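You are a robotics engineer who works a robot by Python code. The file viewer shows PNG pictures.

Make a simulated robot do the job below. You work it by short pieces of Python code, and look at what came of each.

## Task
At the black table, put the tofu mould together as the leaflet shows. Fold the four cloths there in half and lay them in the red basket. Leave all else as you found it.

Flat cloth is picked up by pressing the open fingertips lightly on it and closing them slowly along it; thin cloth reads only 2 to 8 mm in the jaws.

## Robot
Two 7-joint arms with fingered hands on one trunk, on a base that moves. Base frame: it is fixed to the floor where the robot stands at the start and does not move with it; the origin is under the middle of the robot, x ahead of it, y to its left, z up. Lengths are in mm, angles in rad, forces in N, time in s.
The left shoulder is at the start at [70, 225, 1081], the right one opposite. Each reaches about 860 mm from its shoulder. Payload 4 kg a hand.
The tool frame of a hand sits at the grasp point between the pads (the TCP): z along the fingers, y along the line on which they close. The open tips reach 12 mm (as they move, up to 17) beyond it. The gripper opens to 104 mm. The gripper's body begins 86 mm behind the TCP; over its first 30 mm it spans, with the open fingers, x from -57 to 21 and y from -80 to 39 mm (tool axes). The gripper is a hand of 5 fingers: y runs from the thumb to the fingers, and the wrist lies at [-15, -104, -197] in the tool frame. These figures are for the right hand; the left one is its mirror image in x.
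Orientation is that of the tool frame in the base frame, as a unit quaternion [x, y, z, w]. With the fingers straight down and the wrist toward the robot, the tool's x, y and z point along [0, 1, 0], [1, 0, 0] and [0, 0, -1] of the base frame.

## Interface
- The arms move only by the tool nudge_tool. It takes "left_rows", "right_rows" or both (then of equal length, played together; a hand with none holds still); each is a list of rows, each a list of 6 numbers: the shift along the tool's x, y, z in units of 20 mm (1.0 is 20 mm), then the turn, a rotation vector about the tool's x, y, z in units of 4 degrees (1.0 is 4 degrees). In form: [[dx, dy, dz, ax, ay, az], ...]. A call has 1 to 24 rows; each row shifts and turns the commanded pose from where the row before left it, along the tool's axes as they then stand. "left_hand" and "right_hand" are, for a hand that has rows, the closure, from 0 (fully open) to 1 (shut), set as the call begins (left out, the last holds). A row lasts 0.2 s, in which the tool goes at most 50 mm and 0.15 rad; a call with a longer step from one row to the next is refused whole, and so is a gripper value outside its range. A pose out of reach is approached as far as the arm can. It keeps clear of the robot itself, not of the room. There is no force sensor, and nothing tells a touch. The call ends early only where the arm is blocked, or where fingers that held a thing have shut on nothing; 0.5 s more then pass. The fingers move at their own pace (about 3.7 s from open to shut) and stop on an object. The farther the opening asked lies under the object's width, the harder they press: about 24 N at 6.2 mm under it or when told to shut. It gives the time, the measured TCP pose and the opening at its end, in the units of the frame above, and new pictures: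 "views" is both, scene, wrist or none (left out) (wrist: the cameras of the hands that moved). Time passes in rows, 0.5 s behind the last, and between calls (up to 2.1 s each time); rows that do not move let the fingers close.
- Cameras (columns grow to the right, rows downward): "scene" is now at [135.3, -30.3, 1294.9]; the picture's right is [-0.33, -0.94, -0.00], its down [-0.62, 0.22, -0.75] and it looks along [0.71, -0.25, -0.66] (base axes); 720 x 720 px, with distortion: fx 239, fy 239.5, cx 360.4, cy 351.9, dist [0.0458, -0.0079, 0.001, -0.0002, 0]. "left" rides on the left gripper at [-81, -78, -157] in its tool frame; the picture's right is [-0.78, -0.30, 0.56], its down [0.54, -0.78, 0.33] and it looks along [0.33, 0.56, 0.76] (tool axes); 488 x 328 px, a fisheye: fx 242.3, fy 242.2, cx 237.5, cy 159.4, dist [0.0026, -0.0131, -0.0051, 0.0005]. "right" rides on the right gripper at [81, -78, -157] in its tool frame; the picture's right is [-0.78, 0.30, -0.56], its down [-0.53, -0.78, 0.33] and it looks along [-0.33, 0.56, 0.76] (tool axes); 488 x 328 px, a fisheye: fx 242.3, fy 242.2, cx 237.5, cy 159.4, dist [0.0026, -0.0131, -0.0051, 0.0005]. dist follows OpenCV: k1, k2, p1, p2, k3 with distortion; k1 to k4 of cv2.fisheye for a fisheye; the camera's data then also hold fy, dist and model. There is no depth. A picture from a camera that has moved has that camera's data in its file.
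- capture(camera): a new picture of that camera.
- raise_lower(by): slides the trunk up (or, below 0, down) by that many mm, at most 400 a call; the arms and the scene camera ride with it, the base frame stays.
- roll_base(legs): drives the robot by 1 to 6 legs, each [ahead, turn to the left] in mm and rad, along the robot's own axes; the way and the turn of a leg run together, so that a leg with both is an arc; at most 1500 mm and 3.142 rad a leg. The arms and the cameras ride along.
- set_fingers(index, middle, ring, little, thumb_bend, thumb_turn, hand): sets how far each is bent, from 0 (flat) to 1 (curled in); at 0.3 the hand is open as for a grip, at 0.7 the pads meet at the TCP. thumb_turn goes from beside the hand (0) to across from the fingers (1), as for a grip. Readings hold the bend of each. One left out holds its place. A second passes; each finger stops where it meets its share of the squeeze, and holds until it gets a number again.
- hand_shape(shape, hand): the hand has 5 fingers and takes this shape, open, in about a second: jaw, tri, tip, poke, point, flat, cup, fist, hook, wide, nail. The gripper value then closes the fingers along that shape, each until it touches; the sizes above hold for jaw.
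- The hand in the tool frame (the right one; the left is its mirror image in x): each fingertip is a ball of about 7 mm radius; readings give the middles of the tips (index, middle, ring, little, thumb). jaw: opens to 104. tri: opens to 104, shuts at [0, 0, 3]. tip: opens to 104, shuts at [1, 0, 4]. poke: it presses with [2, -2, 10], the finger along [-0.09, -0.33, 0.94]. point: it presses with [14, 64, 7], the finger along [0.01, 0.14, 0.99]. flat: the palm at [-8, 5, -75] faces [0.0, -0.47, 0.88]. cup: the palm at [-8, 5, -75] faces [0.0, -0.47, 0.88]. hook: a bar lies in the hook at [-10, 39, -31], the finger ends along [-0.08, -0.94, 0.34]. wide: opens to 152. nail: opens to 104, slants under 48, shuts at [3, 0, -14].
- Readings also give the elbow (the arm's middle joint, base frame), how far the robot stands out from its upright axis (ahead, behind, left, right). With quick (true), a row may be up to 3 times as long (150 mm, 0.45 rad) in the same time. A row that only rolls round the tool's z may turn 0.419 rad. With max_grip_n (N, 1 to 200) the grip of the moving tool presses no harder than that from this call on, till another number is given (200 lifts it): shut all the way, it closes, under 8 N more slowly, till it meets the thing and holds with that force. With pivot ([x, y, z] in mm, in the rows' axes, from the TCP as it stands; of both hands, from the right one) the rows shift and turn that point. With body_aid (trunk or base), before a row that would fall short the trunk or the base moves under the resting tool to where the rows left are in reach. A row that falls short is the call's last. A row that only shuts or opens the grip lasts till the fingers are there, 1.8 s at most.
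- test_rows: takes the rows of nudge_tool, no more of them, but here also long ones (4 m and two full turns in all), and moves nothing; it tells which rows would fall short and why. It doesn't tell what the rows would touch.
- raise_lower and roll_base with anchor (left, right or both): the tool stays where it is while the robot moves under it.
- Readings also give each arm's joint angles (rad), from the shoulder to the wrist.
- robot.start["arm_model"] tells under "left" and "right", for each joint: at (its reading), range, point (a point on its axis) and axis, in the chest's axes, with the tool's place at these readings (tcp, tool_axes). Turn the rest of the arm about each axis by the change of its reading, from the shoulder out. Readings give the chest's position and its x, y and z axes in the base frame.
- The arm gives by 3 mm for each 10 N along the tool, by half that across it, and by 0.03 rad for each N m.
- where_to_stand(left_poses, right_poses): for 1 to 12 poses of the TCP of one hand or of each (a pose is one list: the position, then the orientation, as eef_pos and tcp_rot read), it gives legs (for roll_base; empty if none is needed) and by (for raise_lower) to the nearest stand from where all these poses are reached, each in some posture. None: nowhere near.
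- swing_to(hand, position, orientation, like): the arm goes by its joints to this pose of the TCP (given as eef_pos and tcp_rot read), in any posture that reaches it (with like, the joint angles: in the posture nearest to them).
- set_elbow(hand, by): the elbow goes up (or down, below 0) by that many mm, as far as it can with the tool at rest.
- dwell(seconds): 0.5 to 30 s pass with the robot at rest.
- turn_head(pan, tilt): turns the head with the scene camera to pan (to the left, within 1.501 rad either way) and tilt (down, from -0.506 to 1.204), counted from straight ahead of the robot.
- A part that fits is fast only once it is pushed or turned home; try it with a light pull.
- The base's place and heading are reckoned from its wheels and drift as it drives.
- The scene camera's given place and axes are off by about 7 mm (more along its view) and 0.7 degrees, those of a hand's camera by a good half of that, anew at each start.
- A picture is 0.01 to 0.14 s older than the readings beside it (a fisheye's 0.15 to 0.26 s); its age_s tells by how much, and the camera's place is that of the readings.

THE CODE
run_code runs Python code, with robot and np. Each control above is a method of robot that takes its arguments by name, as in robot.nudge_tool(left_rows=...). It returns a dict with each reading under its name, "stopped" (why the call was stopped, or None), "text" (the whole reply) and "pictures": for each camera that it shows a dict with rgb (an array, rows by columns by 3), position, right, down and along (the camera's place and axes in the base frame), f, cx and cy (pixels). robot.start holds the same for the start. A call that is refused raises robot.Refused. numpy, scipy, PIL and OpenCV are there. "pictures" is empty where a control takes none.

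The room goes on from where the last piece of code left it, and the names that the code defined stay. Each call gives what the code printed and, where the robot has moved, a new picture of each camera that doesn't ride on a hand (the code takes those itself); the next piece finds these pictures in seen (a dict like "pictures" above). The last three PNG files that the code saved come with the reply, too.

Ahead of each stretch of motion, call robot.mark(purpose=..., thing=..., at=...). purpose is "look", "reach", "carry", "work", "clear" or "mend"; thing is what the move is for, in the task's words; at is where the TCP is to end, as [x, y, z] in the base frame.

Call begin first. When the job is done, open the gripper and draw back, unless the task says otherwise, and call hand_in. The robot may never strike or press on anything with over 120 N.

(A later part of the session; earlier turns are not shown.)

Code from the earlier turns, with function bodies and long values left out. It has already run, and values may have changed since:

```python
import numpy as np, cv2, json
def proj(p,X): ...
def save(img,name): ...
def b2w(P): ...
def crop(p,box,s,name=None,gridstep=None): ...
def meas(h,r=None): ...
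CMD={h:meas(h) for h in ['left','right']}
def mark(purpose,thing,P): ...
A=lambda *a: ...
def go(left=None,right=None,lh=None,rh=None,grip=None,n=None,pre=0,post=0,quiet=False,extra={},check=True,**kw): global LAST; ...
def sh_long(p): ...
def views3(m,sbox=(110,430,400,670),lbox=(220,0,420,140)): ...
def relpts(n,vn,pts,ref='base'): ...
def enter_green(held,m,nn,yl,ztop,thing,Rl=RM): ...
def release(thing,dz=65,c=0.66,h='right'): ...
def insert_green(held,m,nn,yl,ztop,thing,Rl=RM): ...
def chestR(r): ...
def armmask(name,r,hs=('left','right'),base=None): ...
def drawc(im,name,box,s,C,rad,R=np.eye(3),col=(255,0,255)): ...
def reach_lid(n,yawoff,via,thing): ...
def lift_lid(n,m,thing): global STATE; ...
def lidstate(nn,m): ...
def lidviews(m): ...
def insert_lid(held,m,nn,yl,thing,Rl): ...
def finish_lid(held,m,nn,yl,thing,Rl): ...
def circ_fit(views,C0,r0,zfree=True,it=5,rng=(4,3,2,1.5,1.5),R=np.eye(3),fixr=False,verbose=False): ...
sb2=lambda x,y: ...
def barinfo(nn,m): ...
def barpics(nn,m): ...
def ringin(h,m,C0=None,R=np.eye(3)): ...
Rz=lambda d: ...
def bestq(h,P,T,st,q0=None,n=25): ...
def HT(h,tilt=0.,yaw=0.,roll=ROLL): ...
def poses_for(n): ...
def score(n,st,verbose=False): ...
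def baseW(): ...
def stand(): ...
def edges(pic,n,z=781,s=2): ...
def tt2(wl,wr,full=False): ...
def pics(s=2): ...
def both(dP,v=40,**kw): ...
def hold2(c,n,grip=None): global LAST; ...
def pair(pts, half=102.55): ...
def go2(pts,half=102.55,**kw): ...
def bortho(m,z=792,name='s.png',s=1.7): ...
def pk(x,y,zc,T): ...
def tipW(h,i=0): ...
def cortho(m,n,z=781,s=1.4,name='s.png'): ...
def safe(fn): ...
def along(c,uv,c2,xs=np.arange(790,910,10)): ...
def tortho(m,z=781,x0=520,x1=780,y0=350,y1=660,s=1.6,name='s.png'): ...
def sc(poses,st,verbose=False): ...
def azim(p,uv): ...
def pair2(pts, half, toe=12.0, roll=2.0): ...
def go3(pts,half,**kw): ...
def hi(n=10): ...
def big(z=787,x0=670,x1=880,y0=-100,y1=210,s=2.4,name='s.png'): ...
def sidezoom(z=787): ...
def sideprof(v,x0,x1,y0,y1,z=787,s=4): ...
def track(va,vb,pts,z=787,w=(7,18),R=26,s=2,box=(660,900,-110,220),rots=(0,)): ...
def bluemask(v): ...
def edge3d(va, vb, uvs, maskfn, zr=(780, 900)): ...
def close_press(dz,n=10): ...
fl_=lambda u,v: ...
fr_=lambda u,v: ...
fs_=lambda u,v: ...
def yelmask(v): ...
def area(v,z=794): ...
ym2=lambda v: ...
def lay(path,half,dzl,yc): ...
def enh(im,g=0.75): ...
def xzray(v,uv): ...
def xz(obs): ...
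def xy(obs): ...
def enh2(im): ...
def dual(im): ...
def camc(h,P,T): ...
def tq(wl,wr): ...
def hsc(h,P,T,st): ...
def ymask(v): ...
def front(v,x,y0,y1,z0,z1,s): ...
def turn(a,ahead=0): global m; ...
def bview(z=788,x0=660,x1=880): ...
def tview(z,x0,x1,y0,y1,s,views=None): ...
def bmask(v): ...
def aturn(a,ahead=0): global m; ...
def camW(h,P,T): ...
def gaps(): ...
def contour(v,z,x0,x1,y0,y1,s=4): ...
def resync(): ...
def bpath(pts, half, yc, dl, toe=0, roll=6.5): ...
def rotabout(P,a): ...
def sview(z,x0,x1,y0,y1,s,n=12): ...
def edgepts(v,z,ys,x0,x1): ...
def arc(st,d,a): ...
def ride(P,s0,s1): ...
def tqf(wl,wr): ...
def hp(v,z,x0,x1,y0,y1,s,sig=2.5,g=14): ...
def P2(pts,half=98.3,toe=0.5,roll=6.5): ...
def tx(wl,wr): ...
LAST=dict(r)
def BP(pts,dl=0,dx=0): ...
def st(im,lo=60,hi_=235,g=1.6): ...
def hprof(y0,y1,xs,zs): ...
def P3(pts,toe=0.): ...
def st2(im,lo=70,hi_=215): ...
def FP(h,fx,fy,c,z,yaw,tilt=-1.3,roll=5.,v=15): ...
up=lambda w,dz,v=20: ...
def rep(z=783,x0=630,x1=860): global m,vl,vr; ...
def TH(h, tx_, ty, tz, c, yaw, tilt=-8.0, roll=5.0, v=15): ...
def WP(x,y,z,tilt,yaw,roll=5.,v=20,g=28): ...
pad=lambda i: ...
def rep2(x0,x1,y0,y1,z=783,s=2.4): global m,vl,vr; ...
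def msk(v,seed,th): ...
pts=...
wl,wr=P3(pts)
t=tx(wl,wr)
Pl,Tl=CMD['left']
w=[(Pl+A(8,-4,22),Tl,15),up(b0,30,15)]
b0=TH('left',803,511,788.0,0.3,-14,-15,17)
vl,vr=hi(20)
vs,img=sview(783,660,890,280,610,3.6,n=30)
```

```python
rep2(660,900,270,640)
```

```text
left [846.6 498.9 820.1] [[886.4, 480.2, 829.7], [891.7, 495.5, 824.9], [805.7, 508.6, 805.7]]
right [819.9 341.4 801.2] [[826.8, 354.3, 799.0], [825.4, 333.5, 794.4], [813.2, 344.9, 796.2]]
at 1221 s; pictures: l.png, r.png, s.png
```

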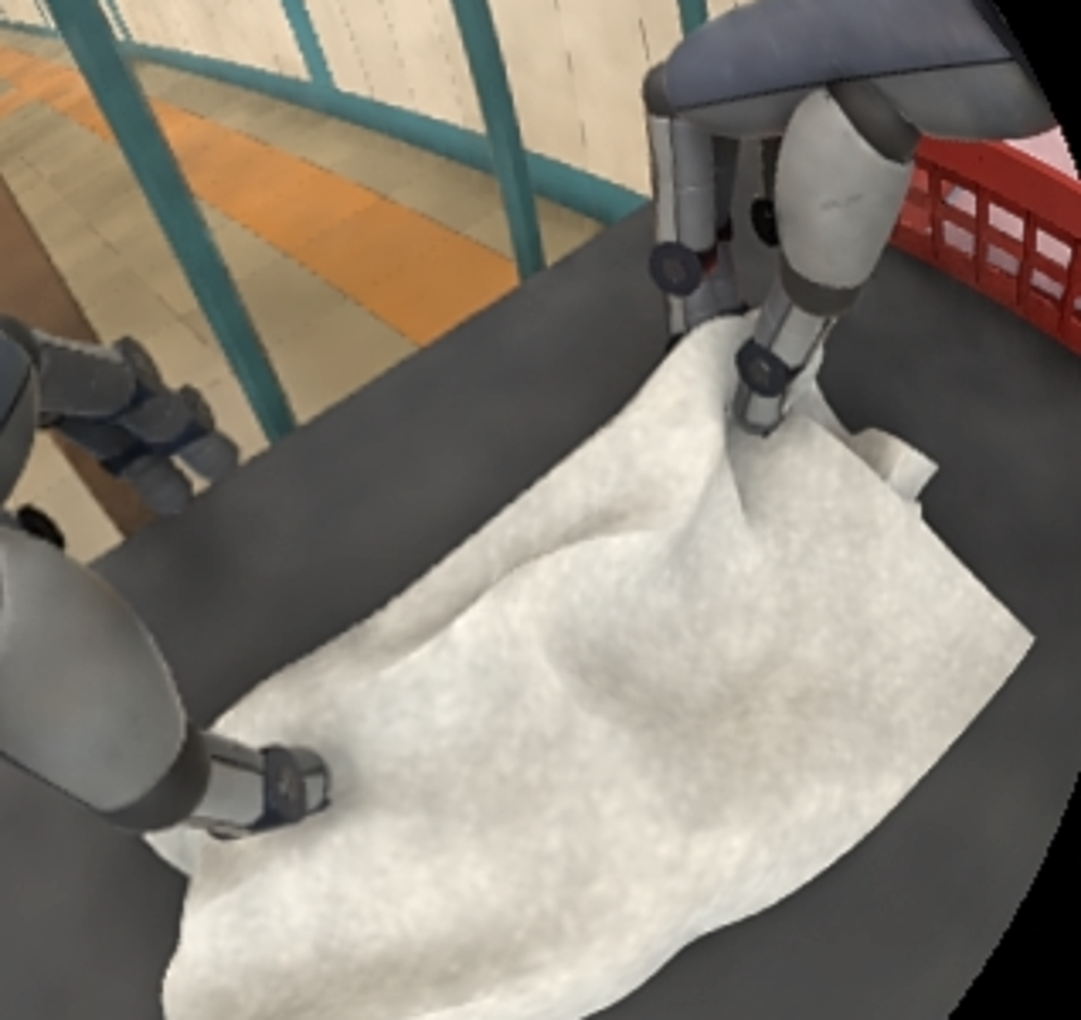

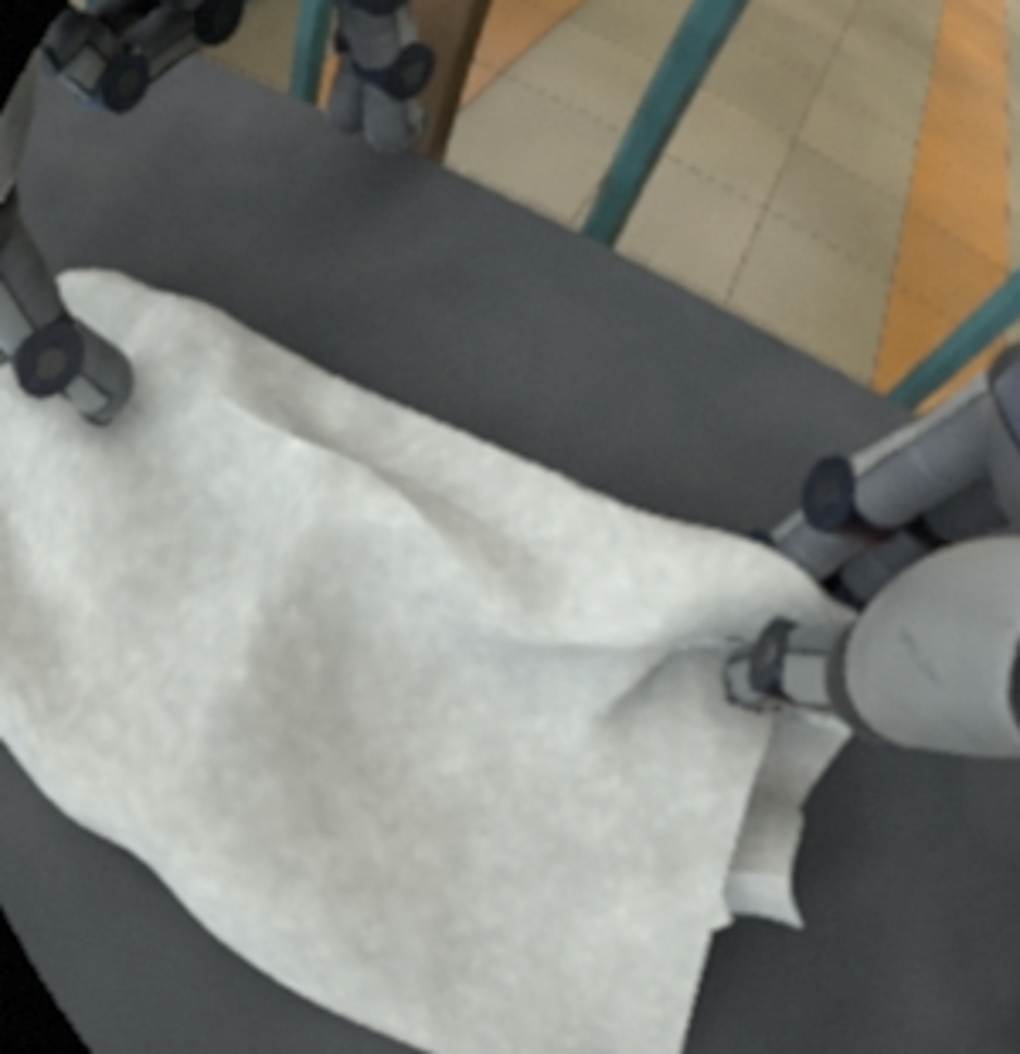

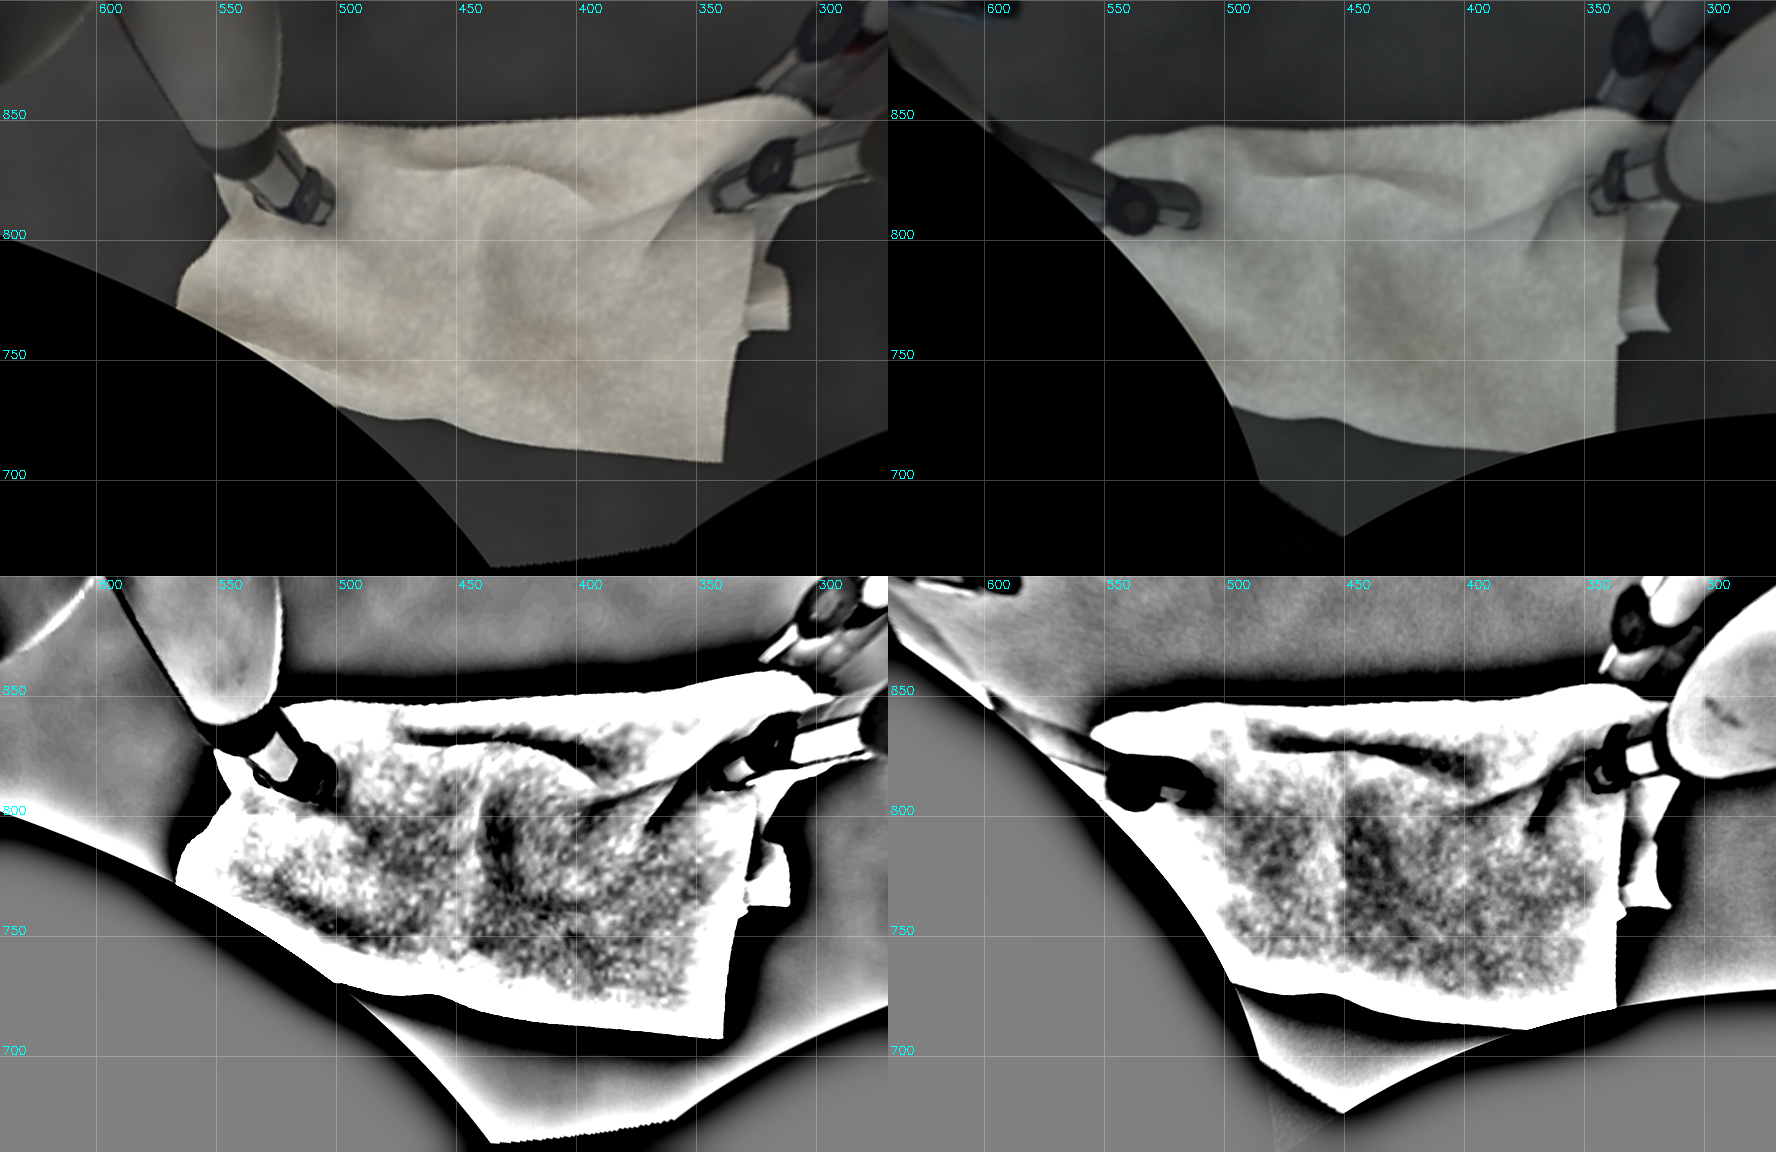

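```python
vs,img=sview(783,660,900,270,640,3.0,n=16)
save(enh(img,0.9),'s.png')
uv=proj(vs,np.array([[780,450,783.]]))[0]; print(uv)
save(enh(crop(vs,(int(uv[0])-110,int(uv[1])-100,int(uv[0])+110,int(uv[1])+70),5),0.9),'l.png')
save(vs['rgb'],'r.png')
print(camW('left') if True else '', camW('right'))
```

```text
[292.3 383.6]
Traceback (most recent call last):
  File "code511", line 6, in <module>
    print(camW('left') if True else '', camW('right'))
          ~~~~^^^^^^^^
TypeError: camW() missing 2 required positional arguments: 'P' and 'T'
at 1221 s; pictures: s.png, l.png, r.png
```

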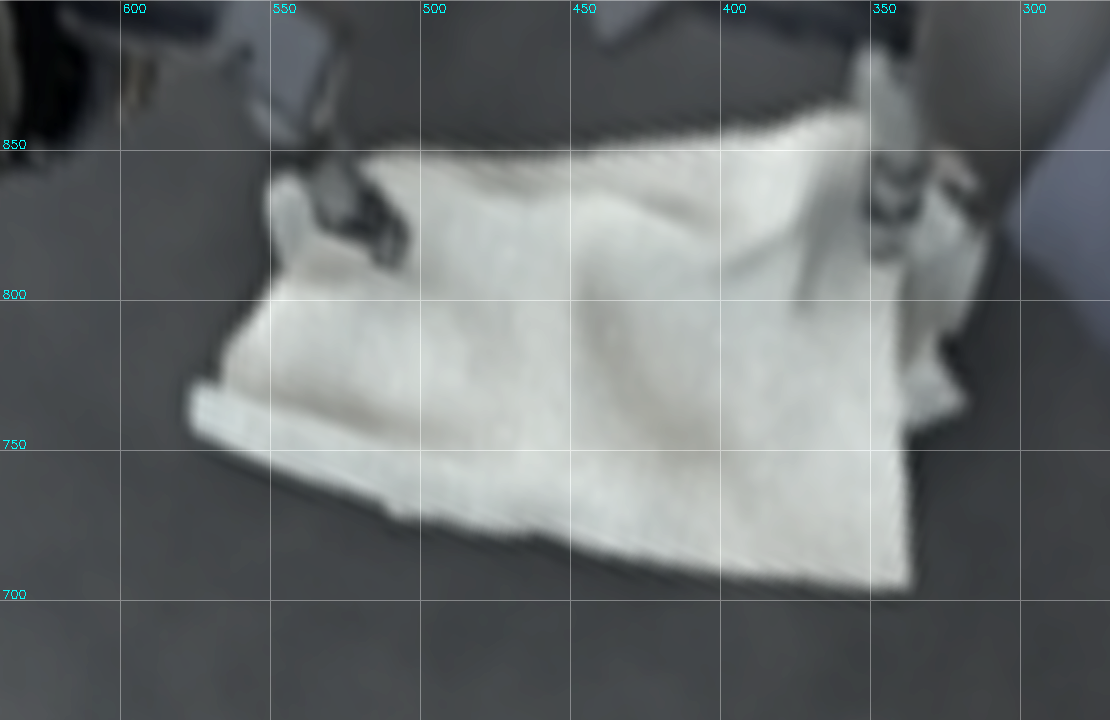

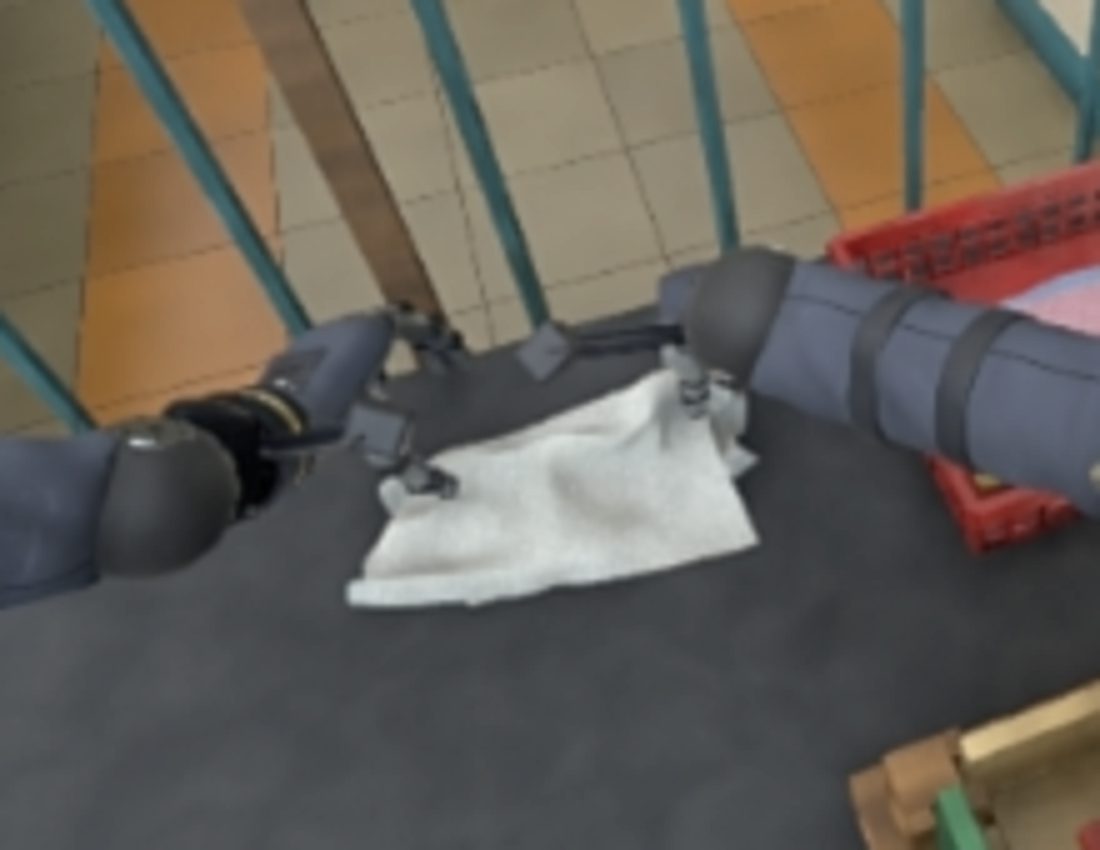

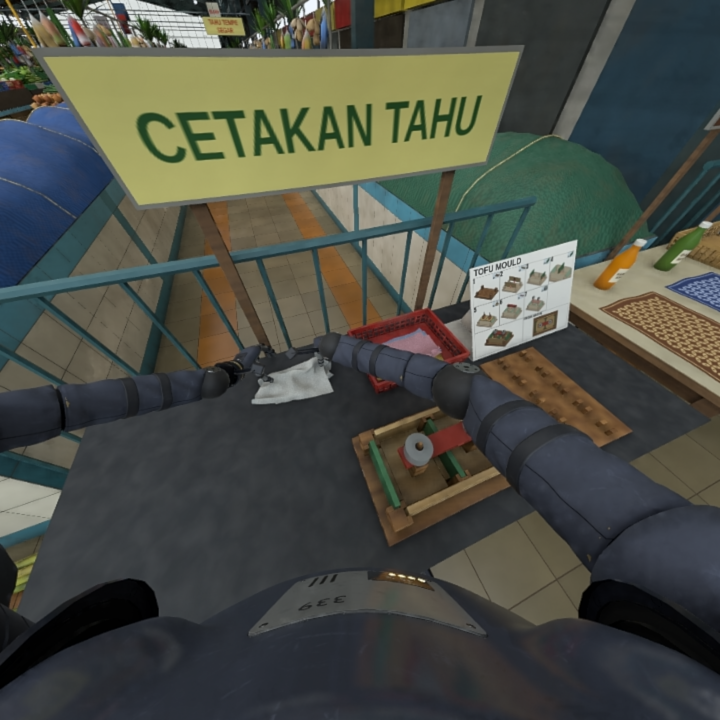

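```python
b0=TH('left',801,513,789,0.3,-14,-15,17)
b1=TH('left',786,511,789,0.3,-14,-15,17,v=8)
b2=TH('left',772,507,789,0.3,-14,-15,17,v=8)
mark('mend','white cloth: draw the top layer even',b2[0])
go(left=[(b0[0],b0[1],8),b1,b2],quiet=True)
rep2(660,900,270,640)
vs,img=sview(783,660,900,270,640,3.0,n=12); save(enh(img,0.9),'l.png')
```

```text
left [817.3 494.2 804.4] [[857.1, 475.3, 813.9], [862.4, 490.6, 809.1], [776.3, 504.0, 790.1]]
right [819.5 341.5 801.4] [[826.4, 354.4, 799.2], [825.0, 333.6, 794.6], [812.8, 345.0, 796.4]]
at 1223 s; pictures: scene, r.png, s.png, l.png
```

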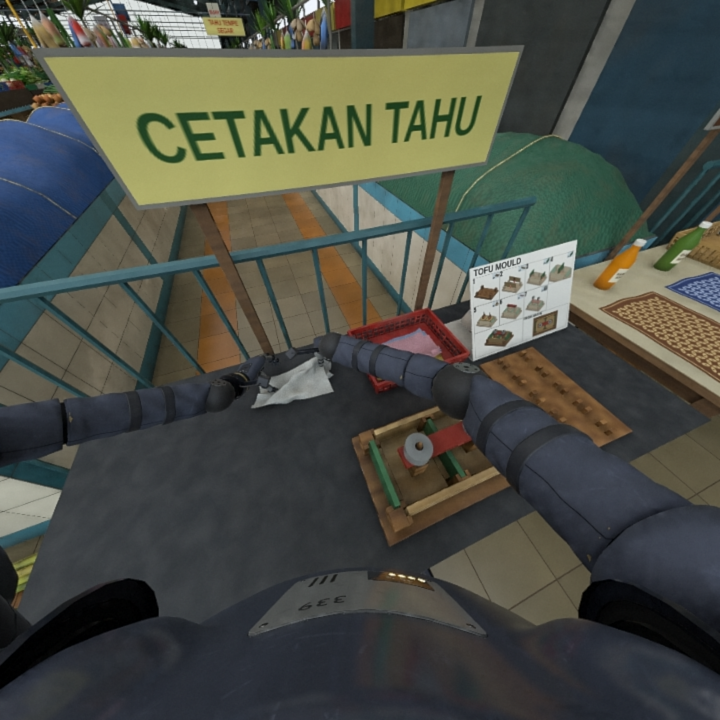

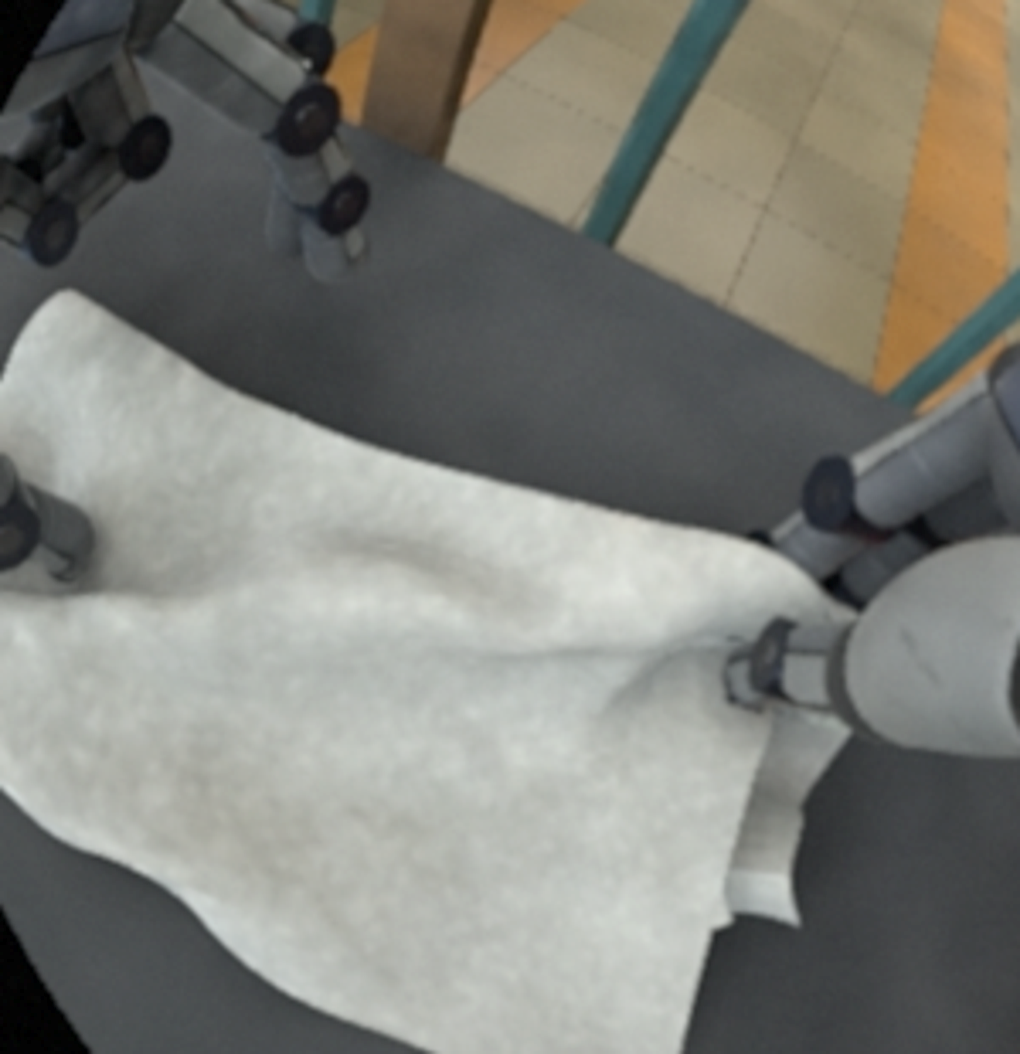

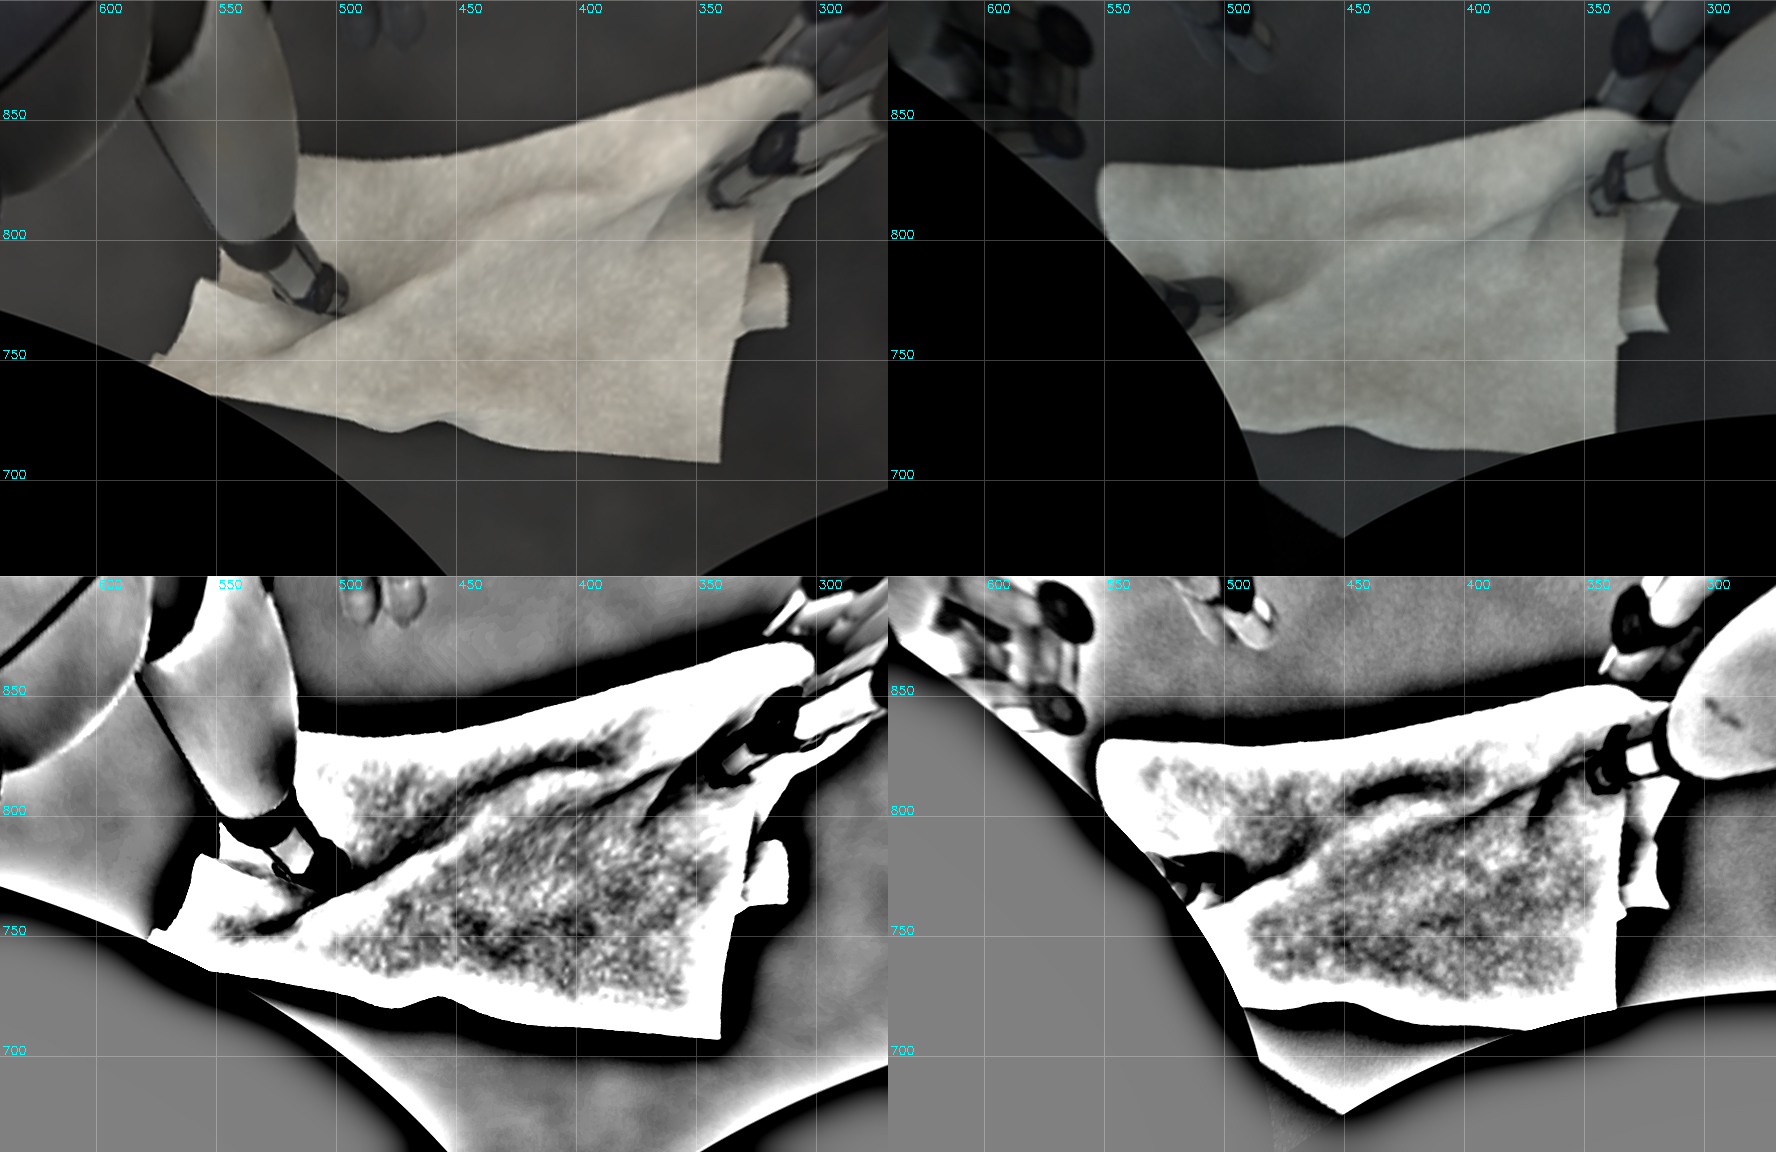

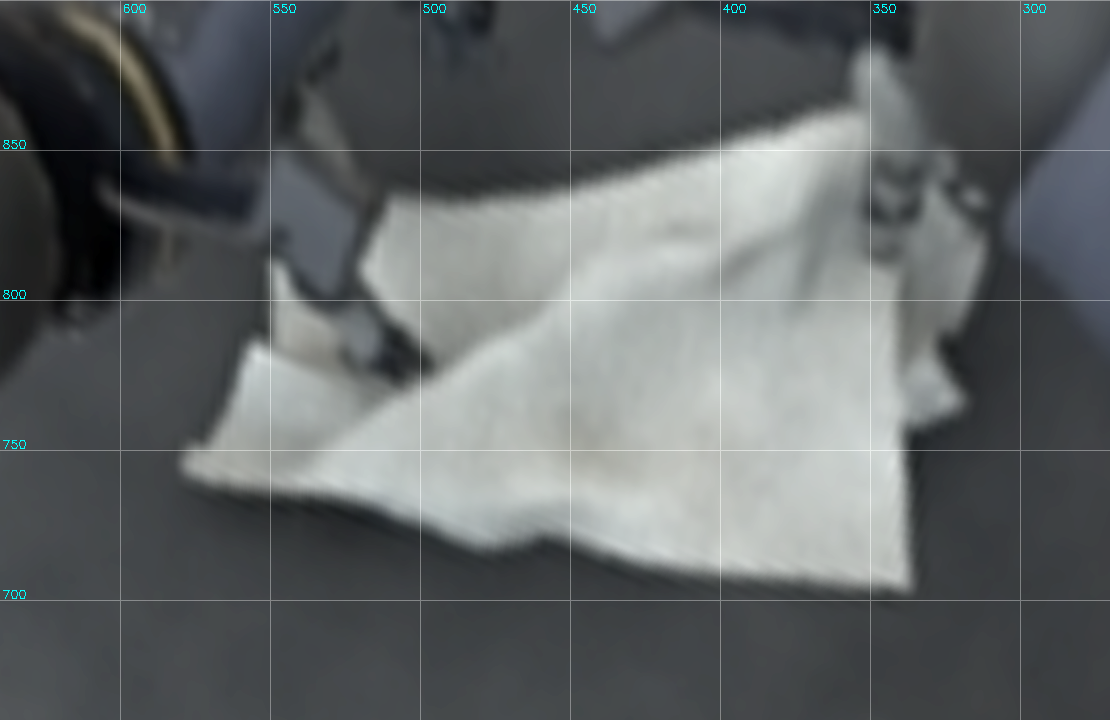

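```python
print(camW('left',*meas('left')),camW('right',*meas('right')), vs['position'] if 'position' in vs else vs.keys())
save(enh(crop(vl,(120,90,400,328),4.2),0.9),'l.png')
uv=proj(vs,np.array([[790,530,790.]]))[0]
save(enh(crop(vs,(int(uv[0])-40,int(uv[1])-36,int(uv[0])+50,int(uv[1])+32),13),0.9),'s.png')
save(enh(crop(vr,(0,60,160,260),5.4),0.8),'r.png')
```

```text
[693.  493.7 952.2] [738.9 414.2 961.1] [ 303.5  394.6 1428.8]
at 1223 s; pictures: l.png, s.png, r.png
```

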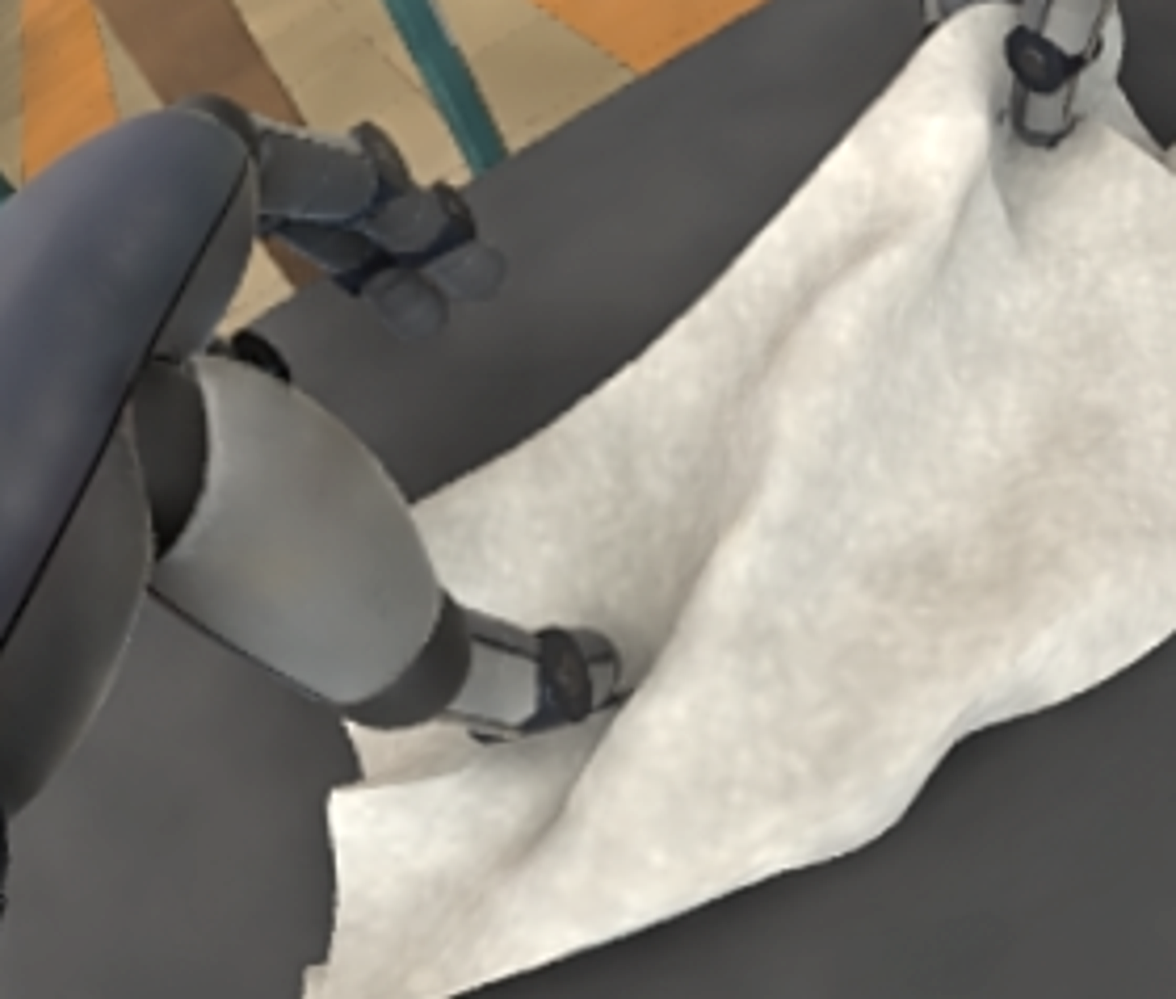

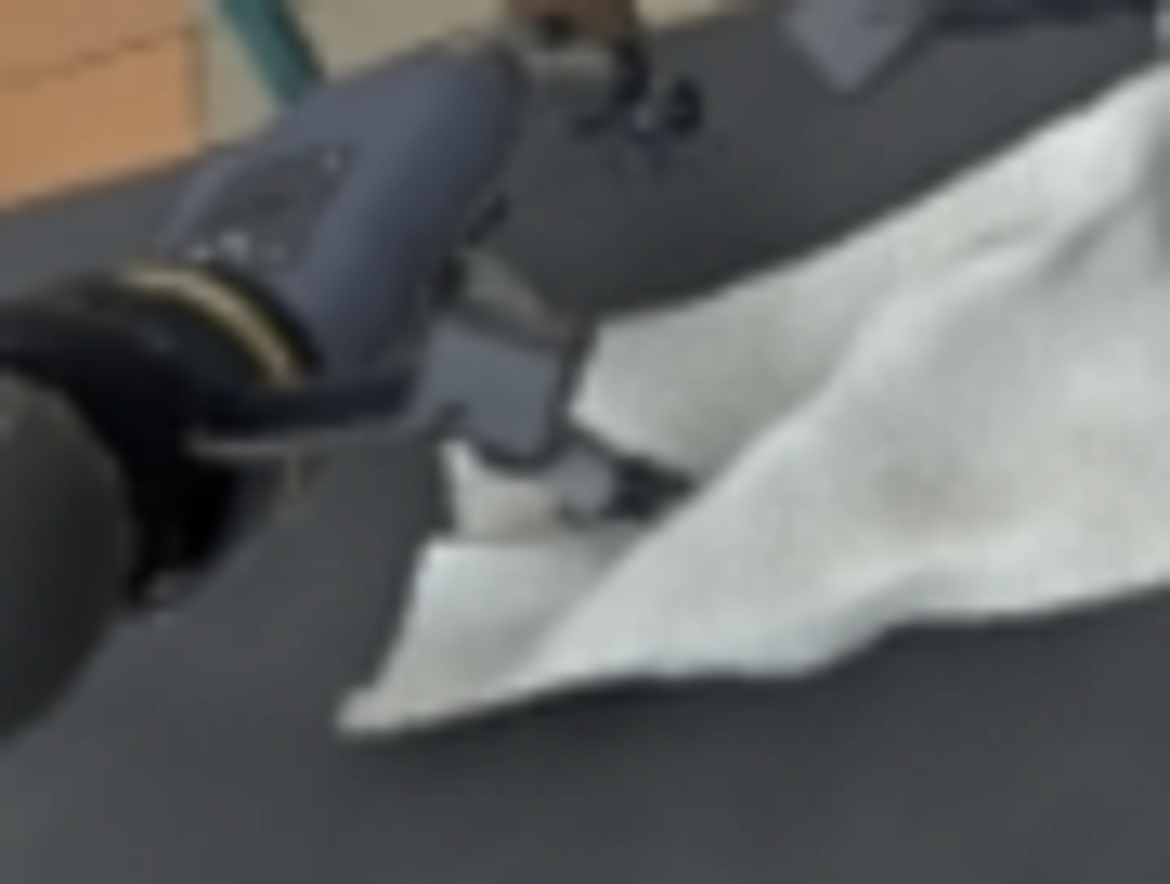

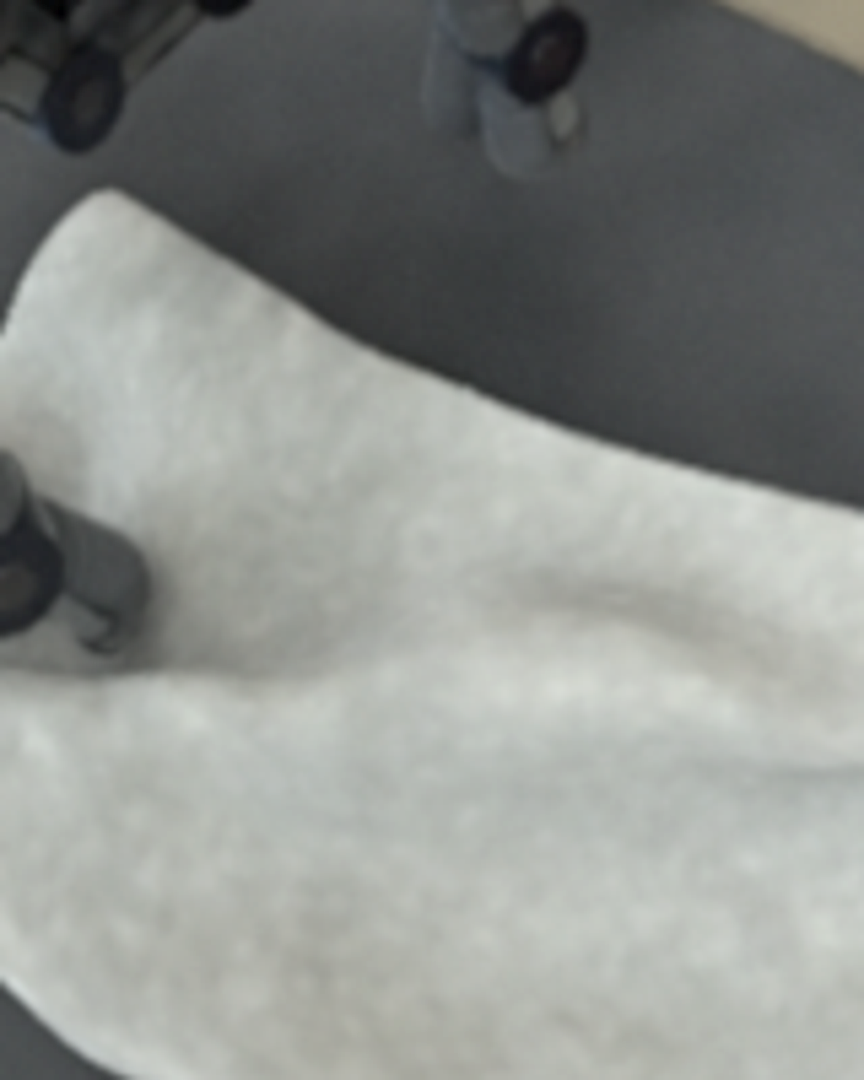

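```python
b3=TH('left',760,503,788.5,0.3,-14,-15,17,v=8)
b4=TH('left',748,497,788.5,0.3,-14,-15,17,v=8)
mark('mend','white cloth: draw the top layer even',b4[0])
go(left=[b3,b4],quiet=True)
rep2(660,900,270,640)
vs,img=sview(783,660,900,270,640,3.0,n=12); save(enh(img,0.9),'l.png')
```

```text
left [792.9 484.7 804.1] [[832.6, 465.8, 813.6], [837.9, 481.1, 808.8], [750.9, 493.1, 789.1]]
right [819.6 341.5 801.5] [[826.5, 354.4, 799.3], [825.1, 333.6, 794.7], [812.9, 345.0, 796.5]]
at 1224 s; pictures: scene, r.png, s.png, l.png
```

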